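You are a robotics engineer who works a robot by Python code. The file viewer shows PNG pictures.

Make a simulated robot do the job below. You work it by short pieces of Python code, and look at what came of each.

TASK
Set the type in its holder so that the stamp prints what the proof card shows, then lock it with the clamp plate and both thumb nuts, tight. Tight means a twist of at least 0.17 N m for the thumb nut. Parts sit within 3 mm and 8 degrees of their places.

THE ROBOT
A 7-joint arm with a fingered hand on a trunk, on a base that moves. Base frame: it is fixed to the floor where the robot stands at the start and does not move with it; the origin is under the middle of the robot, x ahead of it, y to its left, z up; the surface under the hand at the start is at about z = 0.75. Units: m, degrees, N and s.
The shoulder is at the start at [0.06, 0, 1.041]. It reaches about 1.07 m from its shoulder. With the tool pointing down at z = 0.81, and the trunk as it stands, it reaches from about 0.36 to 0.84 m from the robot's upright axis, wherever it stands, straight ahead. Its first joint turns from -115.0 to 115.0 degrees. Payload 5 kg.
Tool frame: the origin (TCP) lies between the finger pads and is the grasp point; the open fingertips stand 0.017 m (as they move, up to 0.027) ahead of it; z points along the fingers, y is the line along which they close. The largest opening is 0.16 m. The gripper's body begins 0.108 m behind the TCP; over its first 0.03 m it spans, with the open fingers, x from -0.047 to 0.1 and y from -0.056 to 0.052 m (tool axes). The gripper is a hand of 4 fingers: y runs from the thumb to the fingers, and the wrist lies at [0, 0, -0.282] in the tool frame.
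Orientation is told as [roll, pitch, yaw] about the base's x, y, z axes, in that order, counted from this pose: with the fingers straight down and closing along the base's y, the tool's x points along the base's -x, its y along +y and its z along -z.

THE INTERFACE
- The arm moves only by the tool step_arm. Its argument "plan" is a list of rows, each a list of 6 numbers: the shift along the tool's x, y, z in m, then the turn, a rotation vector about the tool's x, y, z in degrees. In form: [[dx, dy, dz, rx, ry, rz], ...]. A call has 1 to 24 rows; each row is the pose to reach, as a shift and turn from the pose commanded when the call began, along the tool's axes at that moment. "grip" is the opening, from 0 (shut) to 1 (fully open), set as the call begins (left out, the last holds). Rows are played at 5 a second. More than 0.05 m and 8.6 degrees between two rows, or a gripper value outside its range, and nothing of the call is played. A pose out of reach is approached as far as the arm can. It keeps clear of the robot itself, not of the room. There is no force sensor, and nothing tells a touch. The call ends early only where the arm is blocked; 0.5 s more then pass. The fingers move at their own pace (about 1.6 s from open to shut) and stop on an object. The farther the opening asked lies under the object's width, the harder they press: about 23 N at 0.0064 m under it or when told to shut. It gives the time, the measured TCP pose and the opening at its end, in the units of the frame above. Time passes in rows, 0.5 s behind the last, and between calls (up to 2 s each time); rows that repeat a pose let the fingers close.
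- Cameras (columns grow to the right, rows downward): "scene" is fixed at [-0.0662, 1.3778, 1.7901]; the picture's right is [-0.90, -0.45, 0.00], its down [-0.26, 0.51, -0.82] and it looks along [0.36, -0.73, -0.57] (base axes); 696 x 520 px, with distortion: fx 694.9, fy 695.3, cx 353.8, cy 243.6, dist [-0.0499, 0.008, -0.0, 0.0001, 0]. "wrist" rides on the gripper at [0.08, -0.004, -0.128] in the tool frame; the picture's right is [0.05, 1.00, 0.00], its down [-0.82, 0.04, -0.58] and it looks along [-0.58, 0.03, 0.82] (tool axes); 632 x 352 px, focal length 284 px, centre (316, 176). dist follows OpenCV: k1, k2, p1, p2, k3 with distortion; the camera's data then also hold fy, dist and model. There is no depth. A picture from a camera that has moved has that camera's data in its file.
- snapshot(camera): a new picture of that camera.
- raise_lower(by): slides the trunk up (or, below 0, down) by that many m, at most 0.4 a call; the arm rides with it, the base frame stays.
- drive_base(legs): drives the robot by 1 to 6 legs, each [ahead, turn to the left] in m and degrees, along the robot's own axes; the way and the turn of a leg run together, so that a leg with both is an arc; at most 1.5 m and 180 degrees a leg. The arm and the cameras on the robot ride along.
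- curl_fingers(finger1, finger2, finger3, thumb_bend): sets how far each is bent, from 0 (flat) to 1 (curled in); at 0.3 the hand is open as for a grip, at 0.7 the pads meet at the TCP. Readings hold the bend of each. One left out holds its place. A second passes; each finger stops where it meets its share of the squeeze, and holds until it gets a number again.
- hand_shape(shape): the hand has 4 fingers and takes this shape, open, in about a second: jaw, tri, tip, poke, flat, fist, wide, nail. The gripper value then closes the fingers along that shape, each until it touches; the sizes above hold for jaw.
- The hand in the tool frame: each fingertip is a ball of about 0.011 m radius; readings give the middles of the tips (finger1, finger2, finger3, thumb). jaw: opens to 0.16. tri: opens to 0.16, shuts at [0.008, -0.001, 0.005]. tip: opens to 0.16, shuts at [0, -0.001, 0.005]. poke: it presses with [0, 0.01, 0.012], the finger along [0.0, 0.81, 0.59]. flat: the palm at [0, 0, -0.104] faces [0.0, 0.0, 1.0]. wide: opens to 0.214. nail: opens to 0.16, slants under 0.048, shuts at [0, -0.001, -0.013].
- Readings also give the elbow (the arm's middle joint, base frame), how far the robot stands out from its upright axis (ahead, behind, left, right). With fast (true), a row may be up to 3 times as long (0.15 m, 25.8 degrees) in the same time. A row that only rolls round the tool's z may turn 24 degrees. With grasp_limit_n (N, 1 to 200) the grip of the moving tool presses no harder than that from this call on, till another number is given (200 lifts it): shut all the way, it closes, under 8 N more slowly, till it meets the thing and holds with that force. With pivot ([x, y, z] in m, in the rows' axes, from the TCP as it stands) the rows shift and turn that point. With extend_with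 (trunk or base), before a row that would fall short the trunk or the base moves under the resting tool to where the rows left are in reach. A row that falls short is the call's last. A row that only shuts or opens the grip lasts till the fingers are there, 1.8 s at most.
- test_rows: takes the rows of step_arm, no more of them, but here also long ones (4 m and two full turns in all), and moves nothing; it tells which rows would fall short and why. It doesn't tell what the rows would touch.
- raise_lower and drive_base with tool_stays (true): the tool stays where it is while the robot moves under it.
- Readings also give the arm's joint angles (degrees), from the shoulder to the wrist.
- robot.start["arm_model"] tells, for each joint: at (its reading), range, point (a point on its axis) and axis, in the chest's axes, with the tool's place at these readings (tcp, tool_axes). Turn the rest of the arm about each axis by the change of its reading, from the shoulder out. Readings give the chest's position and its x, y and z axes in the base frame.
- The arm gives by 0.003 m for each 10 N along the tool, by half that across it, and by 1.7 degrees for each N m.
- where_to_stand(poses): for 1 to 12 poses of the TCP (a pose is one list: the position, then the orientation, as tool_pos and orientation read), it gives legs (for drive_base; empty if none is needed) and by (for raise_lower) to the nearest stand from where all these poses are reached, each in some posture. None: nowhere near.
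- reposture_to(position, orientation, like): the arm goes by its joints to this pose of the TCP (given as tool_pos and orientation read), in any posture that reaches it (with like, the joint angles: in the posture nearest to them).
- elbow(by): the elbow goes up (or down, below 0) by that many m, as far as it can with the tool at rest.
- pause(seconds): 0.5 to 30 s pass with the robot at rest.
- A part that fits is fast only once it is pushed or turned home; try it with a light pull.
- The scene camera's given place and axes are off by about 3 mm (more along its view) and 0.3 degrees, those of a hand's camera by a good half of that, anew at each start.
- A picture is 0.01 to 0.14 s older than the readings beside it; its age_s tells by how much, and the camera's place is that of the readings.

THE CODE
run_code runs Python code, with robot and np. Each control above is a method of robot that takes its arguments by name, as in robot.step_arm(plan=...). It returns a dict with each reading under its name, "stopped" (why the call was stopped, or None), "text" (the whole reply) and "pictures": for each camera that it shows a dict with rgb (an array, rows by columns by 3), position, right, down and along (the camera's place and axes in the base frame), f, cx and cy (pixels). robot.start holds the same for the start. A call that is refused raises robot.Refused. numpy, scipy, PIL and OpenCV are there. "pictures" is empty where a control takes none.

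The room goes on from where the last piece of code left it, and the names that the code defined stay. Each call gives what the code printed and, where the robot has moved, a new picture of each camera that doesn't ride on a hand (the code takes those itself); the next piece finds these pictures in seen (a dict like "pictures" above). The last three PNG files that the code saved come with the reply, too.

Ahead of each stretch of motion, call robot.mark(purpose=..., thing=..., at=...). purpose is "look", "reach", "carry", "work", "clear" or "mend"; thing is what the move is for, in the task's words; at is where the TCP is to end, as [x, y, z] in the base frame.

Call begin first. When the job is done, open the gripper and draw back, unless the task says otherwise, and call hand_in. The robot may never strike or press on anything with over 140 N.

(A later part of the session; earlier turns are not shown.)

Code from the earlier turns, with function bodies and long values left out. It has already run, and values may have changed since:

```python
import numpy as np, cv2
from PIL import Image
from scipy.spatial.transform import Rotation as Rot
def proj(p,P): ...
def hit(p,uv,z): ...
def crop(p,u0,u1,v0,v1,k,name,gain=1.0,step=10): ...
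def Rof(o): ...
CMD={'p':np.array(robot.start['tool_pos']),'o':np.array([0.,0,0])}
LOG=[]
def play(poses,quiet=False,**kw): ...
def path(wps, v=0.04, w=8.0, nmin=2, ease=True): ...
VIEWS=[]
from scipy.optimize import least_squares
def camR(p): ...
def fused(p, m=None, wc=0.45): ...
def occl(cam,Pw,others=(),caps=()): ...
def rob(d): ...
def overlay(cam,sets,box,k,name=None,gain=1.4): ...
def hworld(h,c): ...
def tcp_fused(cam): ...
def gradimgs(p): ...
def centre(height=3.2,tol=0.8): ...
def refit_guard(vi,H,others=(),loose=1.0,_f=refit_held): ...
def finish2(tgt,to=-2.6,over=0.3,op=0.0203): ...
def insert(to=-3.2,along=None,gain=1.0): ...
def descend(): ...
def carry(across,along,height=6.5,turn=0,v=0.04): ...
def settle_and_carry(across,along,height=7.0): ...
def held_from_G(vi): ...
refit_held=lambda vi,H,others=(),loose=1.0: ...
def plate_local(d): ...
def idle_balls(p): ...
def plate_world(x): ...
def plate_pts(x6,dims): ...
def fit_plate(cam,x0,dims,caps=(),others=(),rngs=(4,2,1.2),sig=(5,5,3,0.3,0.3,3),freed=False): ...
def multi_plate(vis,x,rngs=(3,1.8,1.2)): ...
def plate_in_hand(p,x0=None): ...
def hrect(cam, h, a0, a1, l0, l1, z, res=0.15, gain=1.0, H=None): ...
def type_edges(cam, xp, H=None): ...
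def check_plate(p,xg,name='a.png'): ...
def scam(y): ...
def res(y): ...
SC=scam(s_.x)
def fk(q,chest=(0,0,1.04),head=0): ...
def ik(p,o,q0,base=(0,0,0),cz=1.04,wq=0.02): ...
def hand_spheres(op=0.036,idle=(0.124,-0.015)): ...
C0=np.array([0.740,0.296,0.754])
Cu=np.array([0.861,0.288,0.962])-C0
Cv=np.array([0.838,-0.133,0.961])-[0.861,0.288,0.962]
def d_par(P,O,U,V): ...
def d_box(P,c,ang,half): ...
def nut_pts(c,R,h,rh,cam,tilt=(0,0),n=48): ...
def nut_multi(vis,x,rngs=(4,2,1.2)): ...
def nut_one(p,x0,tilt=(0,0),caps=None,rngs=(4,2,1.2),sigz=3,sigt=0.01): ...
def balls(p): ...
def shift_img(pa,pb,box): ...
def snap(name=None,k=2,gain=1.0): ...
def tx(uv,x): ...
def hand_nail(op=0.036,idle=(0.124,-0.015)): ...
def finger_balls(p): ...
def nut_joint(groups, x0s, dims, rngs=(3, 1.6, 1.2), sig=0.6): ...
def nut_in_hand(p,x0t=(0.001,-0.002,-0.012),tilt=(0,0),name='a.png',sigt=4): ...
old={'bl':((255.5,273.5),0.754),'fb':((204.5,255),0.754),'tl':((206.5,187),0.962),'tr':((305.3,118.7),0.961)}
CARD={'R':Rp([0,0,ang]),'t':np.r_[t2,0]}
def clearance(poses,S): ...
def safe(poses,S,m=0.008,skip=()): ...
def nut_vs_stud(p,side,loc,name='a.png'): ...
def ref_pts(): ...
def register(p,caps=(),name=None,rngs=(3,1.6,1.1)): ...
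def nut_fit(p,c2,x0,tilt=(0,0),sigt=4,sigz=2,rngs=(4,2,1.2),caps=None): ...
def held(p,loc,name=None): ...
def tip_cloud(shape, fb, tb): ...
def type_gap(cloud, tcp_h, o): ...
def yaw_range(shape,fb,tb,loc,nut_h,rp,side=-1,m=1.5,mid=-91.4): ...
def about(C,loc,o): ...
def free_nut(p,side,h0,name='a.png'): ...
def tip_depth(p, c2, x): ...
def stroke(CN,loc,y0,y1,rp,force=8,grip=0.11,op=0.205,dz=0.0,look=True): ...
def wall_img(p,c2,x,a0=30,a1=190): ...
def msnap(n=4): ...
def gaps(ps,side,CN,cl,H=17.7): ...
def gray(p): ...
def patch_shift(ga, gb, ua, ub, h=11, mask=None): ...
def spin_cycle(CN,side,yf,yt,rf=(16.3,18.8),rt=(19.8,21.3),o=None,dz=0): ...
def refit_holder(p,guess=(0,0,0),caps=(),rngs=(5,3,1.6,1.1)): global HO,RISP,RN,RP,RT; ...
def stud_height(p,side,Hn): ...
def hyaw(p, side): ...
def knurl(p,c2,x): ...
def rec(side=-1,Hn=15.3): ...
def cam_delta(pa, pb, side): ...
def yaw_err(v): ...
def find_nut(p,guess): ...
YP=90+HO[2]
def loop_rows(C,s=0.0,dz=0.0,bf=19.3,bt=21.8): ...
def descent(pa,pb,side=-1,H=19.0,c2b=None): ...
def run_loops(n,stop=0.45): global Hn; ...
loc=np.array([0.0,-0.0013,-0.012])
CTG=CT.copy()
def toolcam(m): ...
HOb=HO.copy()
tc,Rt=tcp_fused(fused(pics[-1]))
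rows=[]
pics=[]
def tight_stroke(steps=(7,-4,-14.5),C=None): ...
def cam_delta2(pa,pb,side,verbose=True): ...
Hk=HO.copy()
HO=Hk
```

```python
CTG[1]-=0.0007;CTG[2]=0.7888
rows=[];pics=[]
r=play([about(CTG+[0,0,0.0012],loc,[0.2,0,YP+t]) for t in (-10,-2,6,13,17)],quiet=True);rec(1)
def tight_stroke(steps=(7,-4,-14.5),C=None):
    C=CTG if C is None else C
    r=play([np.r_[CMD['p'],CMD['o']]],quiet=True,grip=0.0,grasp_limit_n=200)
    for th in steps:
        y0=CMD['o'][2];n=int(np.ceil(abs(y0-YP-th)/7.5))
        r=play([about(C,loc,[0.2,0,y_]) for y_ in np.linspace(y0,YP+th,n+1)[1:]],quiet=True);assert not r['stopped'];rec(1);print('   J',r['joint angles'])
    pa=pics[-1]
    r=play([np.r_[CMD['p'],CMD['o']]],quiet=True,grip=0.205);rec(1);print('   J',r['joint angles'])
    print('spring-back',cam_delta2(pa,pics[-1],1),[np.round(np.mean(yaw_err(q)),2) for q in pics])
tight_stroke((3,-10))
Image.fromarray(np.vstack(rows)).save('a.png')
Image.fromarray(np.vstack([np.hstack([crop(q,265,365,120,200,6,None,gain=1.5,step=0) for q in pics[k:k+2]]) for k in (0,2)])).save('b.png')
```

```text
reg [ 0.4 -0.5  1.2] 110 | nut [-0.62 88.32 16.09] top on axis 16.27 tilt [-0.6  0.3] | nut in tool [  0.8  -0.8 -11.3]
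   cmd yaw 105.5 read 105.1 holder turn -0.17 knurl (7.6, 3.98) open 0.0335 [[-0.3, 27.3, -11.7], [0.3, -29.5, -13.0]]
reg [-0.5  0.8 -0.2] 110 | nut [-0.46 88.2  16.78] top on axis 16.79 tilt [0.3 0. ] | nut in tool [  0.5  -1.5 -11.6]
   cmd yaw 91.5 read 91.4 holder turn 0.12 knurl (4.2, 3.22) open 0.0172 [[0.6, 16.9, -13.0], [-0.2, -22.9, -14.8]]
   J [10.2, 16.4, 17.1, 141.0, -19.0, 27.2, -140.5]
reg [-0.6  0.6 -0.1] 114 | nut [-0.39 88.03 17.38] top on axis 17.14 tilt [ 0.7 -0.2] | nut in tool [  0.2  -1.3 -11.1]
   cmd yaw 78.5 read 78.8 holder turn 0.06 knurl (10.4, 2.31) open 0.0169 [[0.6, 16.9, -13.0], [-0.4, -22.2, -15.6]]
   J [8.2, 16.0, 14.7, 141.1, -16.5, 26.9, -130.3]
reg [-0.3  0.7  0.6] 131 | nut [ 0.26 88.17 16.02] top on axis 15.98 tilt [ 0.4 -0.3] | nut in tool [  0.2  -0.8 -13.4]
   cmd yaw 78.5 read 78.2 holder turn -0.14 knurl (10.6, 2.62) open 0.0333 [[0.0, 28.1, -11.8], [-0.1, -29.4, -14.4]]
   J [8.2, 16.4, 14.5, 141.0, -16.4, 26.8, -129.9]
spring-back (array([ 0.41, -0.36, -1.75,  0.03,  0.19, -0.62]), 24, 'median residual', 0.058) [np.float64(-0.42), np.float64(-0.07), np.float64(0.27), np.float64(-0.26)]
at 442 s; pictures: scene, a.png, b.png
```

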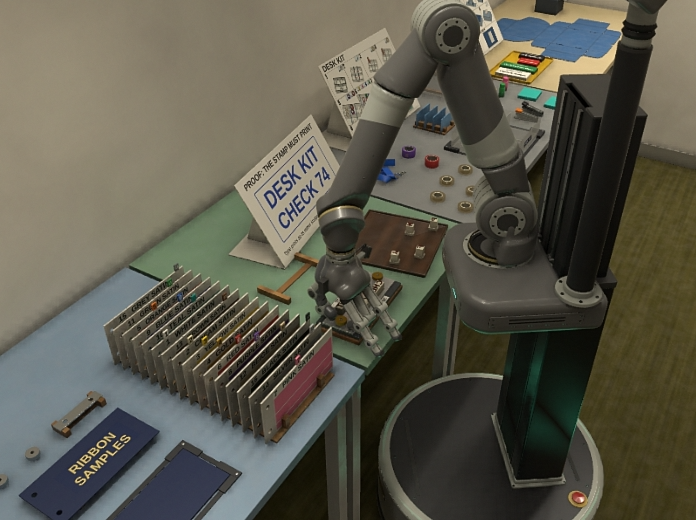

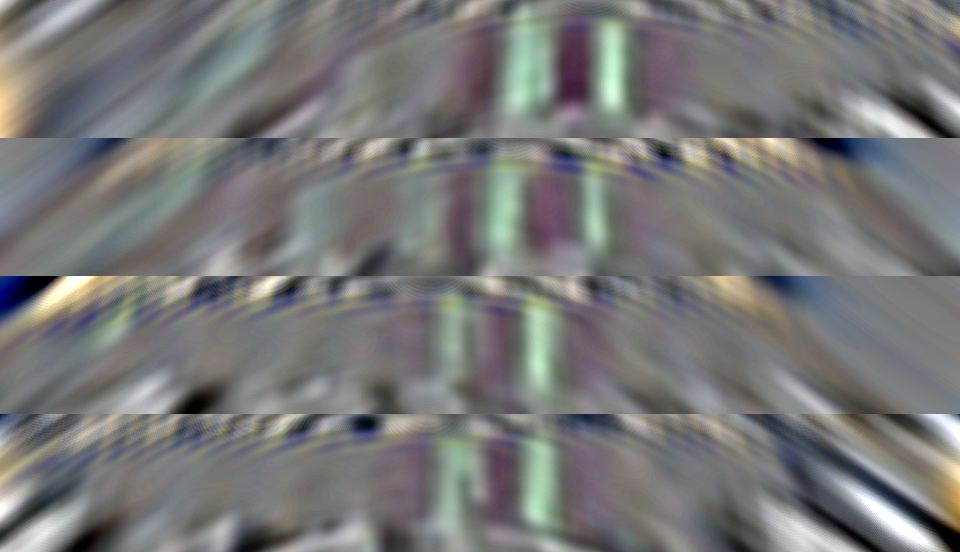

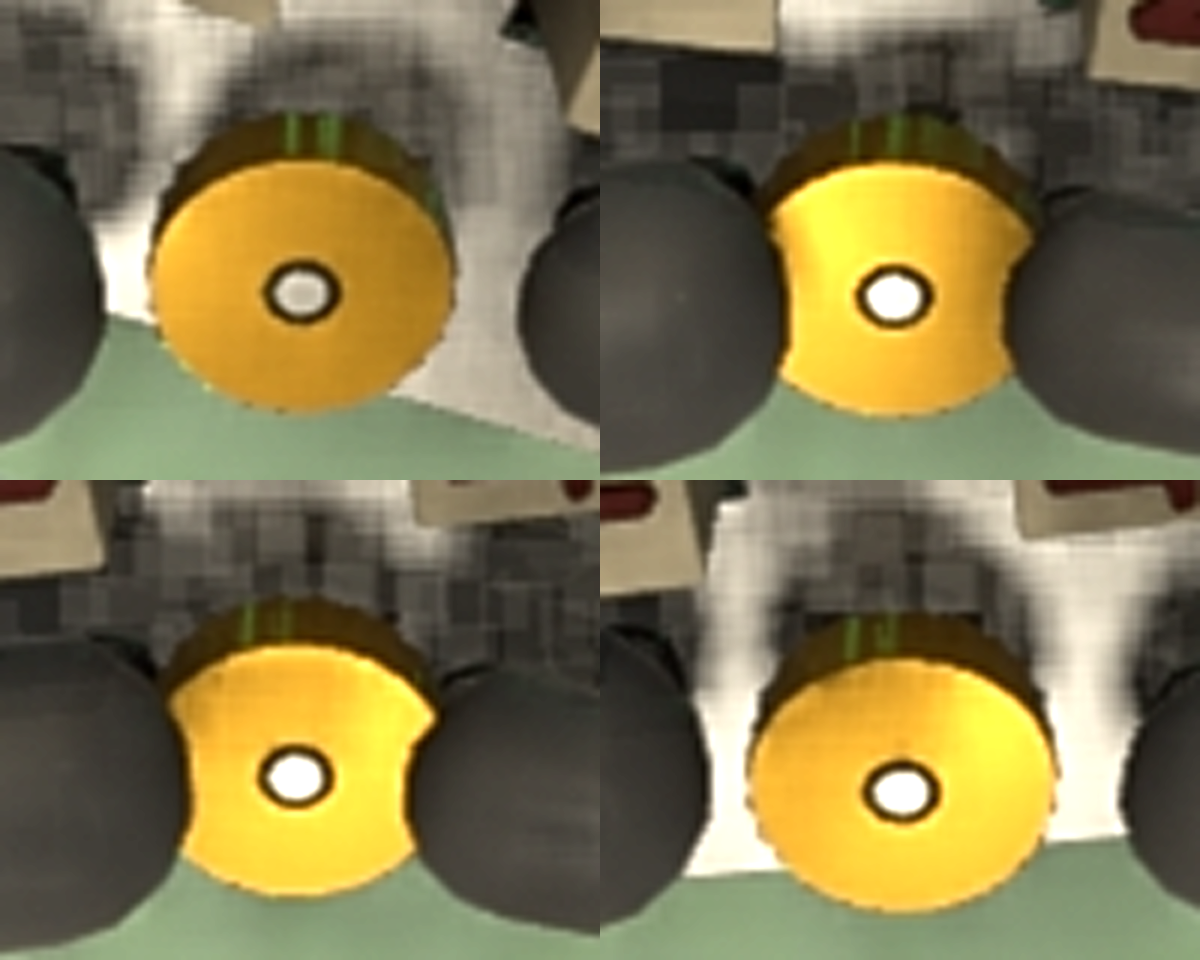

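```python
Rc,tc_=CARD['R'],CARD['t'];O=Rc@C0+tc_;U=Rc@Cu;V=Rc@Cv;nrm=np.cross(U,V);nrm/=np.linalg.norm(nrm);nrm*=np.sign(nrm[2]);print(O,nrm)
oP=[0,-3,4];tb=np.array([0,-0.0415,0.004])
yb,zb=0.178,0.803;xb=O[0]+(0.0125-nrm[1]*(yb-O[1])-nrm[2]*(zb-O[2]))/nrm[0];B0=np.array([xb,yb,zb]);print(B0)
T0=B0-Rof(oP)@tb;dirp=np.array([1,1,0])/np.sqrt(2)
pre=np.r_[T0-dirp*0.018,oP]
S=hand_spheres(0.057)
P=T0+S[:,:3]@Rof(oP).T;d=d_par(P,O,U,V)-S[:,3];k=np.argsort(d)[:8];print([(round(d[j],4),S[j,:3].round(3).tolist()) for j in k])
c=CMD['p'].copy();y0=CMD['o'][2]
robot.mark(purpose='clear',thing='thumb nut',at=[float(c[0]),float(c[1]),0.82])
ps1=path([[c[0],c[1],0.793,0.2,0,y0+2],[c[0]+0.004,c[1]-0.004,0.825,0.2,0,y0+1]],v=0.018,ease=False)
r=play(safe(ps1,hand_nail(0.034),0.01),quiet=True);assert not r['stopped']
robot.mark(purpose='mend',thing='proof card',at=[float(v) for v in T0+dirp*0.06])
ps=path([[0.495,0.335,0.865,0,-1,66],[0.58,0.25,0.862,0,-2,30],[0.66,0.205,0.825,0,-3,7],pre],v=0.035)
safe(ps,S,0.008)
r=play(ps,grip=0.355);assert not r['stopped']
p=snap('w.png',gain=1.1);cam=fused(p)
```

```text
[0.68878554 0.24534918 0.754     ] [-0.86170666 -0.06182808  0.50362578]
[0.70774992 0.178      0.803     ]
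[(np.float64(-0.001), [0.0, -0.042, 0.004]), (np.float64(0.002), [0.0, -0.045, -0.003]), (np.float64(0.005), [0.0, -0.048, -0.01]), (np.float64(0.0053), [0.0, 0.038, 0.006]), (np.float64(0.008), [0.0, -0.052, -0.017]), (np.float64(0.008), [0.0, -0.052, -0.017]), (np.float64(0.0111), [0.0, 0.045, 0.0]), (np.float64(0.0123), [0.0, -0.057, -0.029])]
{'card': 0.1951, 'strut': 0.2876, 'foot': 0.1952, 'rack': 0.053, 'wall': 0.4771, 'rest': 0.0849, 'tray': 0.1889, 'spares': 0.1909, 'table': 0.036}
{'card': 0.0108, 'strut': 0.051, 'foot': 0.0357, 'rack': 0.0653, 'wall': 0.2908, 'rest': 0.023, 'tray': 0.0647, 'spares': 0.142, 'table': 0.038}
t 446.4 pos [0.6893, 0.2082, 0.8062] ori [0.2, -2.9, 3.3] open 0.0564 stop None | cmd [0.6919 0.2067 0.807 ] [ 0. -3.  4.]
   tips [[0.03, 0.1248, -0.0149], [-0.0003, 0.0394, -0.0053], [-0.0299, 0.1241, -0.0143], [0.0002, -0.0406, -0.0078]] J [25.5, 26.7, -2.7, 114.6, -8.3, 41.8, -103.6]
at 446 s; pictures: scene, w.png
```

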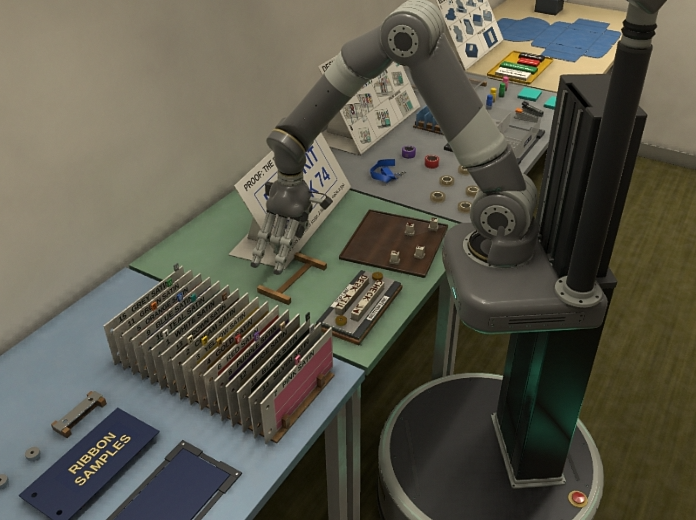

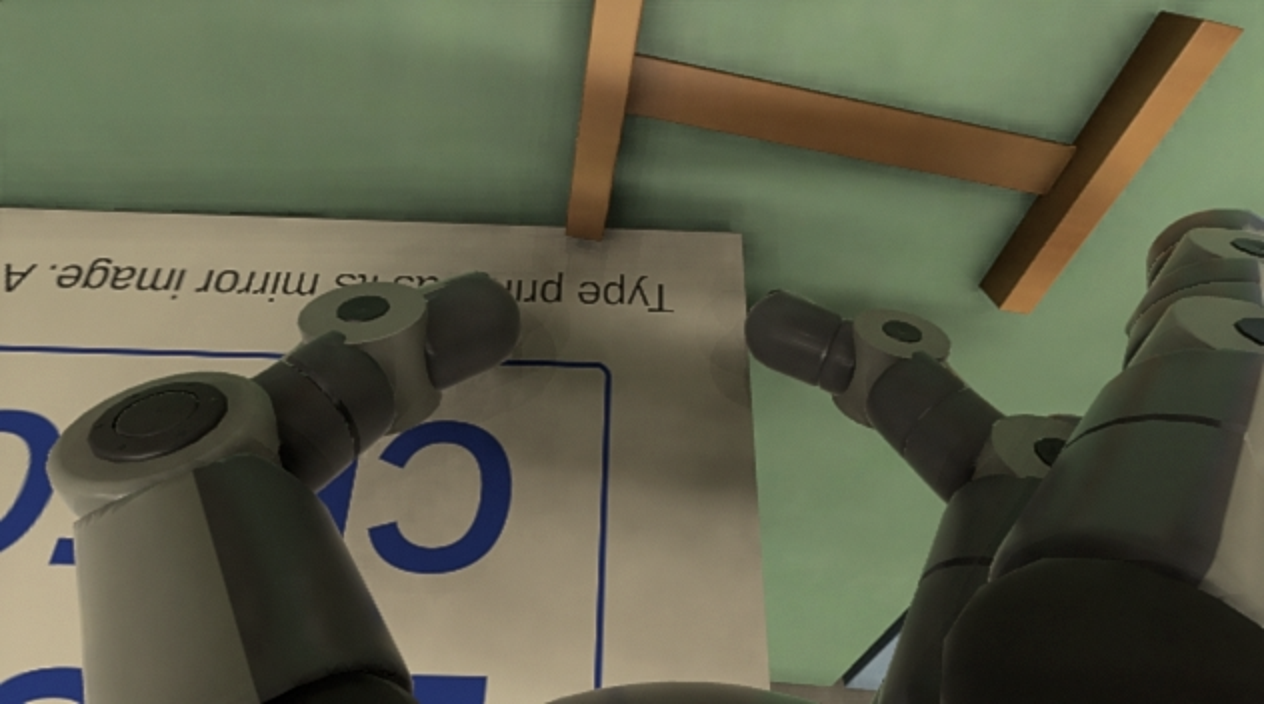

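```python
c=CMD['p'].copy()
ps=path([np.r_[c+[0.012,0.008,-0.006],0,-3,6.5],np.r_[c+[0.056,0.054,-0.006],0,-3,6.5]],v=0.008)
safe(ps,hand_nail(0.057),0.012,skip=('card','strut','foot'))
r=play(ps);assert not r['stopped']
p=snap('w.png',gain=1.1);cam=fused(p)
S4=robot.snapshot(camera='scene')['pictures']['scene'];crop(dict(SC,rgb=S4['rgb']),180,380,100,320,5,'a.png',gain=1.3);
```

```text
{'card': -0.0224, 'strut': 0.0193, 'foot': 0.0416, 'rack': 0.0646, 'wall': 0.2381, 'rest': 0.0336, 'tray': 0.0864, 'spares': 0.168, 'table': 0.044}
t 449.1 pos [0.7468, 0.2593, 0.7991] ori [0.2, -3.0, 6.1] open 0.0566 stop None | cmd [0.7479 0.2607 0.801 ] [ 0.  -3.   6.5]
   tips [[0.03, 0.1248, -0.0149], [-0.0003, 0.0394, -0.0053], [-0.0299, 0.1241, -0.0143], [0.0002, -0.0406, -0.0078]] J [20.1, 34.0, -3.3, 102.8, -9.2, 46.9, -102.9]
at 449 s; pictures: scene, w.png, a.png
```

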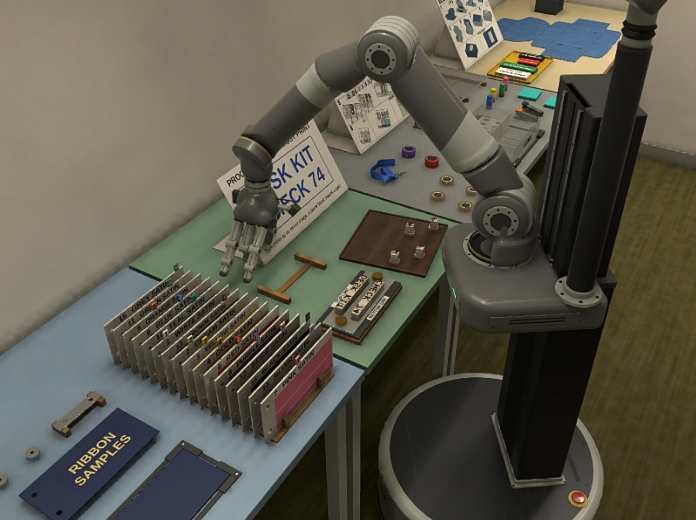

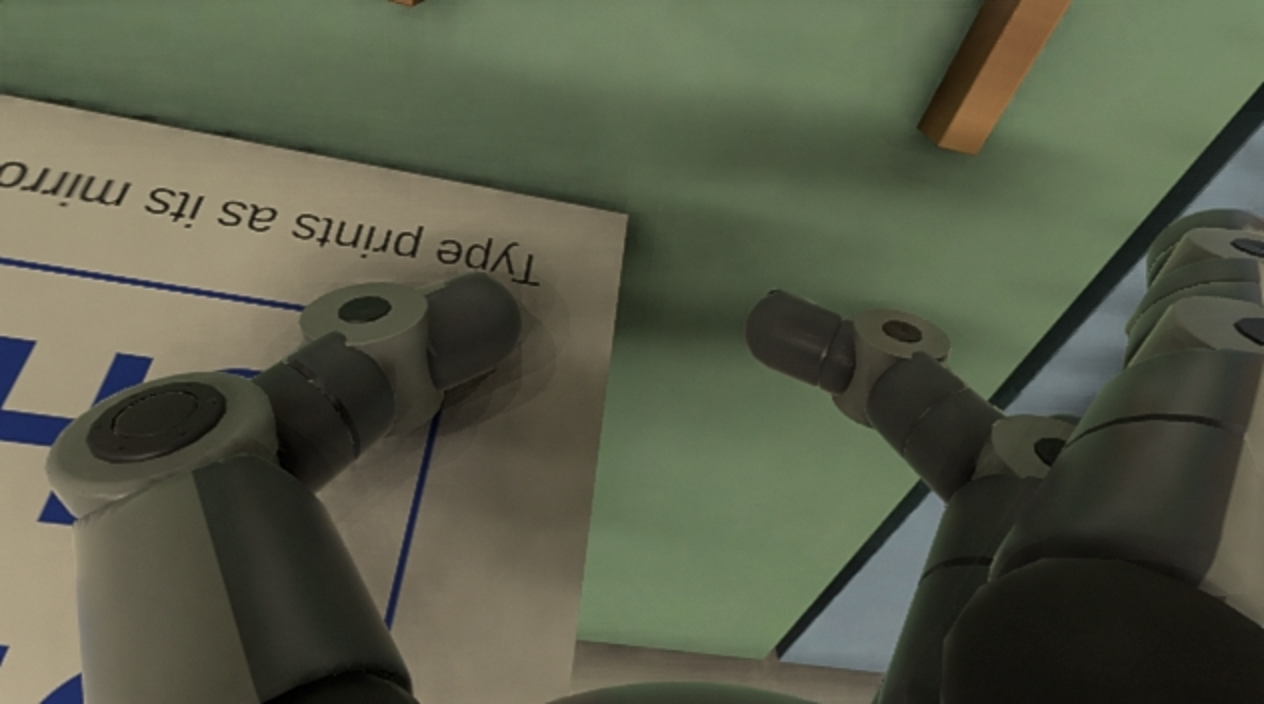

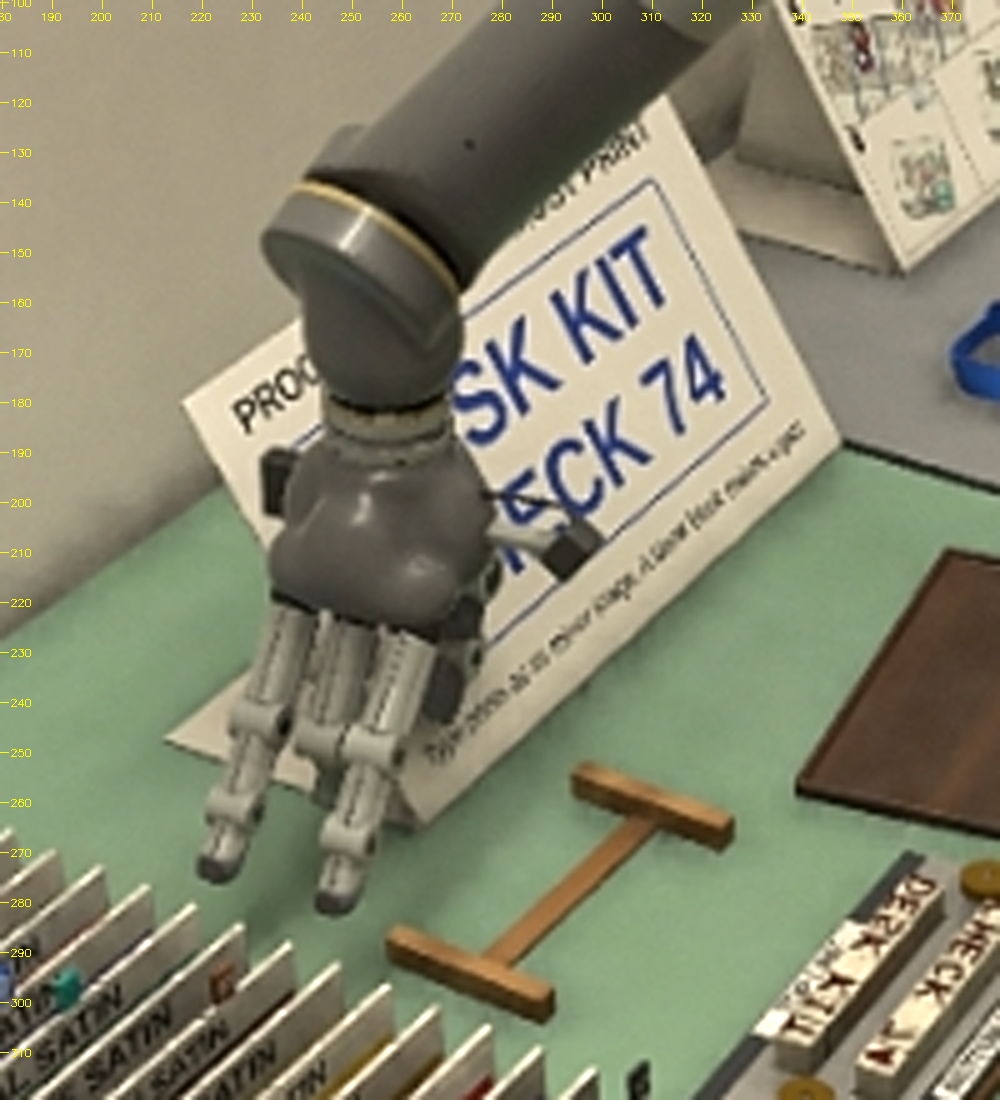

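```python
cam=dict(SC,rgb=seen['scene']['rgb'])
OLD={k:hit(SC,np.array(v[0],float),v[1]) for k,v in old.items()}
print(OLD)
new={'bl':((263,265),0.754),'fb':((212,247),0.754),'tl':((216,179.5),0.962)}
for k,v in new.items():
    P=hit(SC,np.array(v[0],float),v[1]);print(k,P.round(4),((P-OLD[k])*1000).round(1))
overlay(cam,[(np.array([v[0] for v in old.values()]),(255,0,0))],(170,400,90,310),5,'card_now.png',gain=1.1)
Image.fromarray(cam['rgb']).resize((1392,1040),Image.BICUBIC).save('scene_now.png')
p=snap('wrist_now.png')
```

```text
{'bl': array([0.74109498, 0.29478741, 0.754     ]), 'fb': array([0.89785796, 0.2887889 , 0.754     ]), 'tl': array([0.8611128 , 0.28782265, 0.962     ]), 'tr': array([ 0.83891339, -0.13476602,  0.961     ])}
bl [0.7433 0.2578 0.754 ] [  2.2 -37.    0. ]
fb [0.9015 0.252  0.754 ] [  3.6 -36.8   0. ]
tl [0.8617 0.2496 0.962 ] [  0.6 -38.3   0. ]
at 449 s; pictures: card_now.png, scene_now.png, wrist_now.png
```

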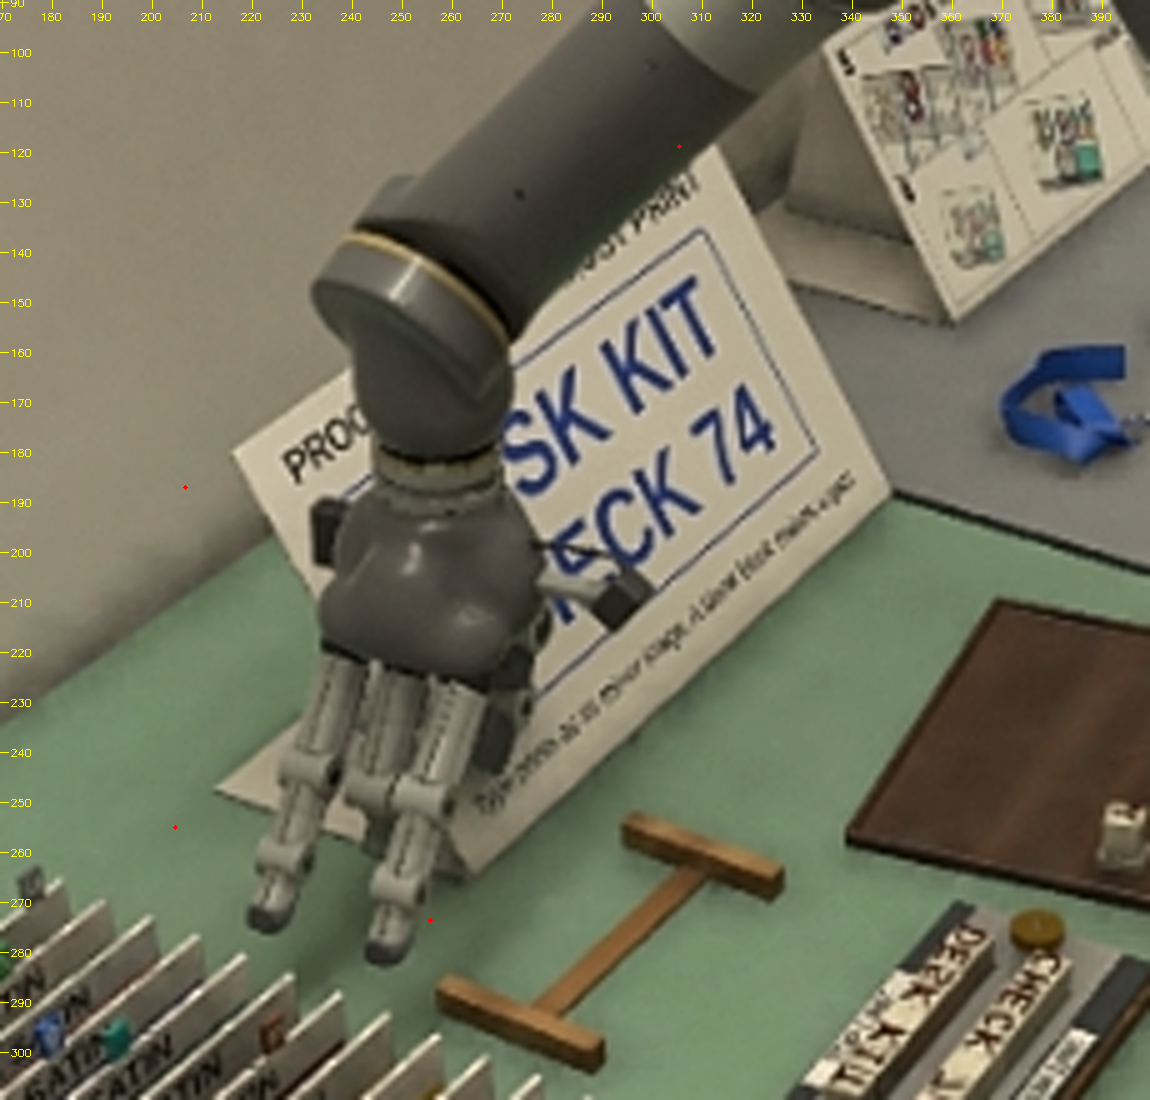

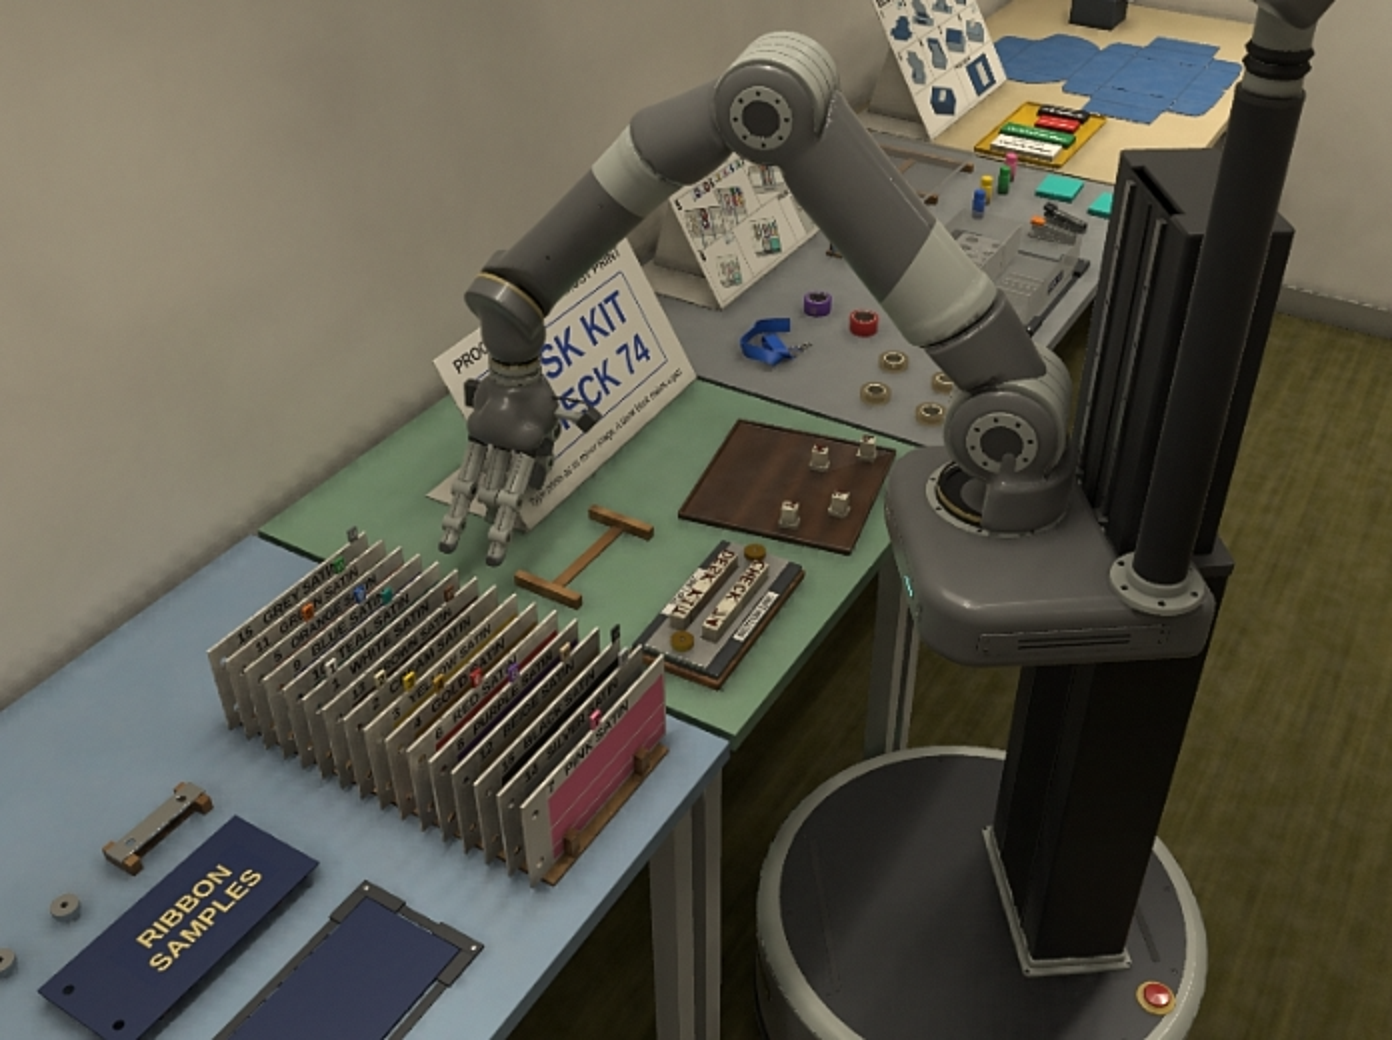

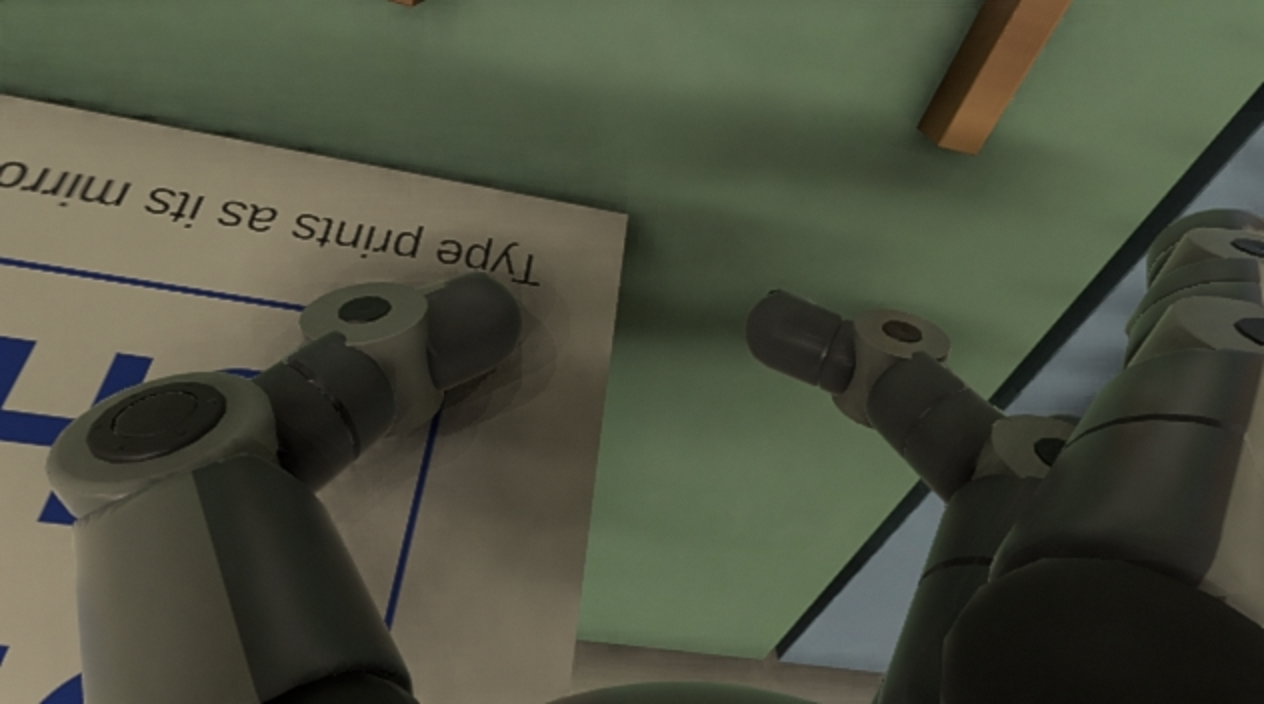

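```python
st=dict(SC,rgb=robot.start['pictures']['scene']['rgb'])
a=overlay(st,[(np.array([v[0] for v in old.values()]),(255,0,0))],(180,380,100,300),4,None,gain=1.1)
b=overlay(cam,[(np.array([v[0] for v in old.values()]),(255,0,0)),(np.array([v[0] for v in new.values()]),(0,255,0))],(180,380,100,300),4,None,gain=1.1)
Image.fromarray(np.hstack([a,b])).save('card_cmp.png')
print(len(LOG))
for i in range(len(LOG)-34,len(LOG)):
    p_,o_,t_=LOG[i]
    print(i,p_.round(4),o_.round(2),t_[:230].replace('\n',' '))
```

```text
33, 0.3819, 0.7846] orientation: [-0.2, -4.2, 105.1] opening: 0.0197 shape: nail bend: [0.22, 0.71, 0.16, 0.55] fingertips: [[0.0299, 0.1005, 0.0001], [-0.0002, 0.0194, -0.012], [-0.0305, 0.106, -0.0001], [
208 [0.4595 0.3839 0.7867] [  0.    -4.   105.45] t: 388.5 tool_pos: [0.4605, 0.3842, 0.7854] orientation: [-0.2, -4.2, 105.1] opening: 0.0197 shape: nail bend: [0.22, 0.71, 0.16, 0.55] fingertips: [[0.0299, 0.1005, 0.0001], [-0.0002, 0.0194, -0.012], [-0.0305, 0.106, -0.0001], [
209 [0.4598 0.3839 0.7807] [  0.    -4.   105.45] t: 389.7 tool_pos: [0.4595, 0.3843, 0.7787] orientation: [-0.1, -4.3, 105.1] opening: 0.02 shape: nail bend: [0.22, 0.71, 0.16, 0.55] fingertips: [[0.0299, 0.1005, 0.0001], [-0.0002, 0.0194, -0.012], [-0.0305, 0.106, -0.0001], [0.
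210 [0.4606 0.3843 0.7799] [ 0.   -4.   73.45] t: 391.3 tool_pos: [0.4614, 0.3825, 0.7787] orientation: [-0.1, -4.2, 73.0] opening: 0.02 shape: nail bend: [0.22, 0.71, 0.16, 0.55] fingertips: [[0.0311, 0.1009, 0.002], [0.0009, 0.0202, -0.0115], [-0.0305, 0.106, -0.0001], [-0.0
211 [0.4621 0.3771 0.7806] [ 0.5   0.   88.45] t: 393.4 tool_pos: [0.4637, 0.3769, 0.7792] orientation: [0.2, -0.1, 88.2] opening: 0.033 shape: nail bend: [0.02, 0.67, 0.02, 0.51] fingertips: [[0.031, 0.1239, -0.0145], [0.0003, 0.0271, -0.0124], [-0.031, 0.1235, -0.0128], [-0.
212 [0.4614 0.3773 0.7803] [ 0.5   0.   88.45] t: 397.1 tool_pos: [0.4598, 0.3783, 0.7779] orientation: [0.3, -0.2, 88.0] opening: 0.0331 shape: nail bend: [0.02, 0.67, 0.02, 0.53] fingertips: [[0.031, 0.1239, -0.0145], [0.0003, 0.0271, -0.0124], [-0.031, 0.1235, -0.0128], [-0
213 [0.4614 0.3773 0.7803] [ 0.5   0.   88.45] t: 400.8 tool_pos: [0.4627, 0.3785, 0.7781] orientation: [0.3, -0.2, 88.0] opening: 0.0323 shape: nail bend: [0.02, 0.67, 0.02, 0.52] fingertips: [[0.031, 0.1239, -0.0145], [0.0003, 0.0271, -0.0124], [-0.031, 0.1235, -0.0128], [-0
214 [0.4614 0.3773 0.7803] [ 0.5   0.   88.45] t: 404.5 tool_pos: [0.4626, 0.3748, 0.7783] orientation: [0.2, -0.2, 88.0] opening: 0.0329 shape: nail bend: [0.02, 0.67, 0.02, 0.52] fingertips: [[0.031, 0.1239, -0.0145], [0.0003, 0.0271, -0.0124], [-0.031, 0.1235, -0.0128], [0.
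215 [0.4614 0.3773 0.7805] [ 0.5   0.   88.45] t: 408.1 tool_pos: [0.4634, 0.3767, 0.7791] orientation: [0.2, -0.2, 88.0] opening: 0.0324 shape: nail bend: [0.02, 0.67, 0.02, 0.52] fingertips: [[0.031, 0.1239, -0.0145], [-0.0003, 0.0262, -0.0118], [-0.031, 0.1235, -0.0128], [0
216 [0.4614 0.3773 0.7805] [ 0.5   0.   88.45] t: 411.8 tool_pos: [0.4611, 0.3777, 0.7748] orientation: [0.3, -0.2, 88.0] opening: 0.0318 shape: nail bend: [0.02, 0.67, 0.02, 0.53] fingertips: [[0.031, 0.1239, -0.0145], [-0.0003, 0.0262, -0.0118], [-0.031, 0.1235, -0.0128], [0
217 [0.4614 0.3773 0.7805] [ 0.5   0.   88.45] t: 415.5 tool_pos: [0.4628, 0.377, 0.7784] orientation: [0.2, -0.2, 88.0] opening: 0.0336 shape: nail bend: [0.02, 0.67, 0.02, 0.52] fingertips: [[0.031, 0.1239, -0.0145], [0.0004, 0.0269, -0.0117], [-0.031, 0.1235, -0.0128], [0.0
218 [0.4614 0.3773 0.7805] [ 0.5   0.   88.45] t: 419.0 tool_pos: [0.4631, 0.3773, 0.7786] orientation: [0.3, -0.2, 88.0] opening: 0.033 shape: nail bend: [0.02, 0.67, 0.02, 0.52] fingertips: [[0.031, 0.1239, -0.0145], [0.0004, 0.0269, -0.0117], [-0.031, 0.1235, -0.0128], [0.0
219 [0.4613 0.3773 0.7805] [ 0.5   0.   88.45] t: 422.8 tool_pos: [0.4632, 0.3764, 0.7784] orientation: [0.2, -0.2, 88.0] opening: 0.033 shape: nail bend: [0.02, 0.67, 0.02, 0.52] fingertips: [[0.031, 0.1239, -0.0145], [0.0004, 0.0269, -0.0117], [-0.031, 0.1235, -0.0128], [0.0
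220 [0.4613 0.3773 0.7805] [ 0.5   0.   88.45] t: 426.5 tool_pos: [0.4628, 0.3786, 0.7793] orientation: [0.2, -0.2, 88.0] opening: 0.0328 shape: nail bend: [0.02, 0.67, 0.02, 0.52] fingertips: [[0.031, 0.1239, -0.0145], [0.0003, 0.0254, -0.0123], [-0.031, 0.1235, -0.0128], [0.
221 [0.4613 0.3773 0.7805] [ 0.5   0.   88.45] t: 430.2 tool_pos: [0.4619, 0.3763, 0.7793] orientation: [0.2, -0.2, 88.0] opening: 0.0326 shape: nail bend: [0.02, 0.67, 0.02, 0.52] fingertips: [[0.031, 0.1239, -0.0145], [-0.0005, 0.0273, -0.0108], [-0.031, 0.1235, -0.0128], [-
222 [0.4594 0.3825 0.7784] [  0.2    0.   105.95] t: 431.1 tool_pos: [0.4624, 0.382, 0.7759] orientation: [0.2, 0.0, 105.8] opening: 0.0324 shape: nail bend: [0.02, 0.67, 0.02, 0.52] fingertips: [[0.031, 0.1239, -0.0145], [-0.0005, 0.0273, -0.0108], [-0.031, 0.1235, -0.0128], [0.
223 [0.4594 0.3825 0.7784] [  0.2    0.   105.95] t: 432.2 tool_pos: [0.4603, 0.3815, 0.7748] orientation: [0.2, 0.0, 105.7] opening: 0.0203 shape: nail bend: [0.06, 0.72, 0.08, 0.54] fingertips: [[0.0297, 0.1179, -0.0092], [0.0001, 0.0175, -0.0133], [-0.0305, 0.1154, -0.0068], [
224 [0.4597 0.3823 0.7774] [ 0.2   0.   95.45] t: 433.0 tool_pos: [0.4606, 0.3819, 0.7753] orientation: [0.0, 0.0, 95.3] opening: 0.018 shape: nail bend: [0.16, 0.72, 0.17, 0.55] fingertips: [[0.03, 0.1051, -0.0002], [0.0005, 0.018, -0.0116], [-0.03, 0.1042, 0.0013], [0.0, -0.
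225 [0.4597 0.3825 0.7774] [ 0.2   0.   84.45] t: 433.7 tool_pos: [0.4602, 0.3819, 0.776] orientation: [-0.3, -0.2, 84.2] opening: 0.0179 shape: nail bend: [0.17, 0.72, 0.17, 0.55] fingertips: [[0.03, 0.1051, -0.0002], [0.0005, 0.018, -0.0116], [-0.0302, 0.1049, 0.0014], [0.0,
226 [0.4597 0.3828 0.7774] [ 0.2   0.   73.95] t: 434.6 tool_pos: [0.462, 0.3834, 0.7775] orientation: [0.0, -0.3, 73.4] opening: 0.017 shape: nail bend: [0.17, 0.72, 0.17, 0.55] fingertips: [[0.03, 0.1051, -0.0002], [-0.0002, 0.0162, -0.0113], [-0.0302, 0.1049, 0.0014], [0.0,
227 [0.4597 0.3828 0.7774] [ 0.2   0.   73.95] t: 436.1 tool_pos: [0.4602, 0.3832, 0.7756] orientation: [0.0, -0.3, 73.5] opening: 0.0335 shape: nail bend: [0.05, 0.67, 0.06, 0.52] fingertips: [[0.0308, 0.1196, -0.0102], [-0.0003, 0.0273, -0.0117], [-0.0296, 0.1193, -0.0097], 
228 [0.4597 0.3813 0.778 ] [  0.2    0.   105.45] t: 437.6 tool_pos: [0.4621, 0.3814, 0.7774] orientation: [0.0, -0.2, 105.1] opening: 0.0335 shape: nail bend: [0.01, 0.67, 0.02, 0.52] fingertips: [[0.0293, 0.1251, -0.0155], [-0.0003, 0.0273, -0.0117], [-0.0301, 0.1222, -0.0134],
229 [0.4597 0.3813 0.778 ] [  0.2    0.   105.45] t: 439.1 tool_pos: [0.461, 0.3816, 0.7773] orientation: [-0.1, -0.1, 105.0] opening: 0.0179 shape: nail bend: [0.12, 0.72, 0.16, 0.55] fingertips: [[0.0302, 0.1137, -0.0048], [0.0006, 0.0169, -0.013], [-0.0305, 0.1055, 0.0003], [-
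230 [0.4597 0.3817 0.7768] [ 0.2   0.   91.45] t: 440.0 tool_pos: [0.4597, 0.3825, 0.7765] orientation: [-0.3, -0.1, 91.4] opening: 0.0172 shape: nail bend: [0.24, 0.72, 0.19, 0.55] fingertips: [[0.0303, 0.0974, 0.0033], [0.0006, 0.0169, -0.013], [-0.0293, 0.1023, 0.0023], [-0
231 [0.4597 0.382  0.7768] [ 0.2   0.   78.45] t: 440.8 tool_pos: [0.4599, 0.3826, 0.777] orientation: [-0.1, -0.5, 78.8] opening: 0.0169 shape: nail bend: [0.27, 0.72, 0.18, 0.55] fingertips: [[0.0292, 0.0947, 0.0033], [0.0006, 0.0169, -0.013], [-0.03, 0.1028, 0.0018], [-0.00
232 [0.4597 0.382  0.7768] [ 0.2   0.   78.45] t: 442.3 tool_pos: [0.4618, 0.382, 0.774] orientation: [0.0, -0.5, 78.2] opening: 0.0333 shape: nail bend: [0.03, 0.67, 0.03, 0.52] fingertips: [[0.0301, 0.1225, -0.0141], [0.0, 0.0281, -0.0118], [-0.0301, 0.1226, -0.0118], [-0.00
233 [0.4637 0.378  0.825 ] [ 0.2   0.   79.45] t: 443.4 tool_pos: [0.4634, 0.376, 0.824] orientation: [0.3, -0.2, 79.1] opening: 0.0335 shape: nail bend: [0.02, 0.67, 0.02, 0.52] fingertips: [[0.03, 0.1248, -0.0149], [0.0, 0.0281, -0.0118], [-0.0299, 0.1241, -0.0143], [-0.0001
234 [0.6919 0.2067 0.807 ] [ 0. -3.  4.] t: 446.4 tool_pos: [0.6893, 0.2082, 0.8062] orientation: [0.2, -2.9, 3.3] opening: 0.0564 shape: nail bend: [0.02, 0.58, 0.02, 0.42] fingertips: [[0.03, 0.1248, -0.0149], [-0.0003, 0.0394, -0.0053], [-0.0299, 0.1241, -0.0143], [0.
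235 [0.7479 0.2607 0.801 ] [ 0.  -3.   6.5] t: 449.1 tool_pos: [0.7468, 0.2593, 0.7991] orientation: [0.2, -3.0, 6.1] opening: 0.0566 shape: nail bend: [0.02, 0.58, 0.02, 0.42] fingertips: [[0.03, 0.1248, -0.0149], [-0.0003, 0.0394, -0.0053], [-0.0299, 0.1241, -0.0143], [0.
at 449 s; pictures: card_cmp.png
```

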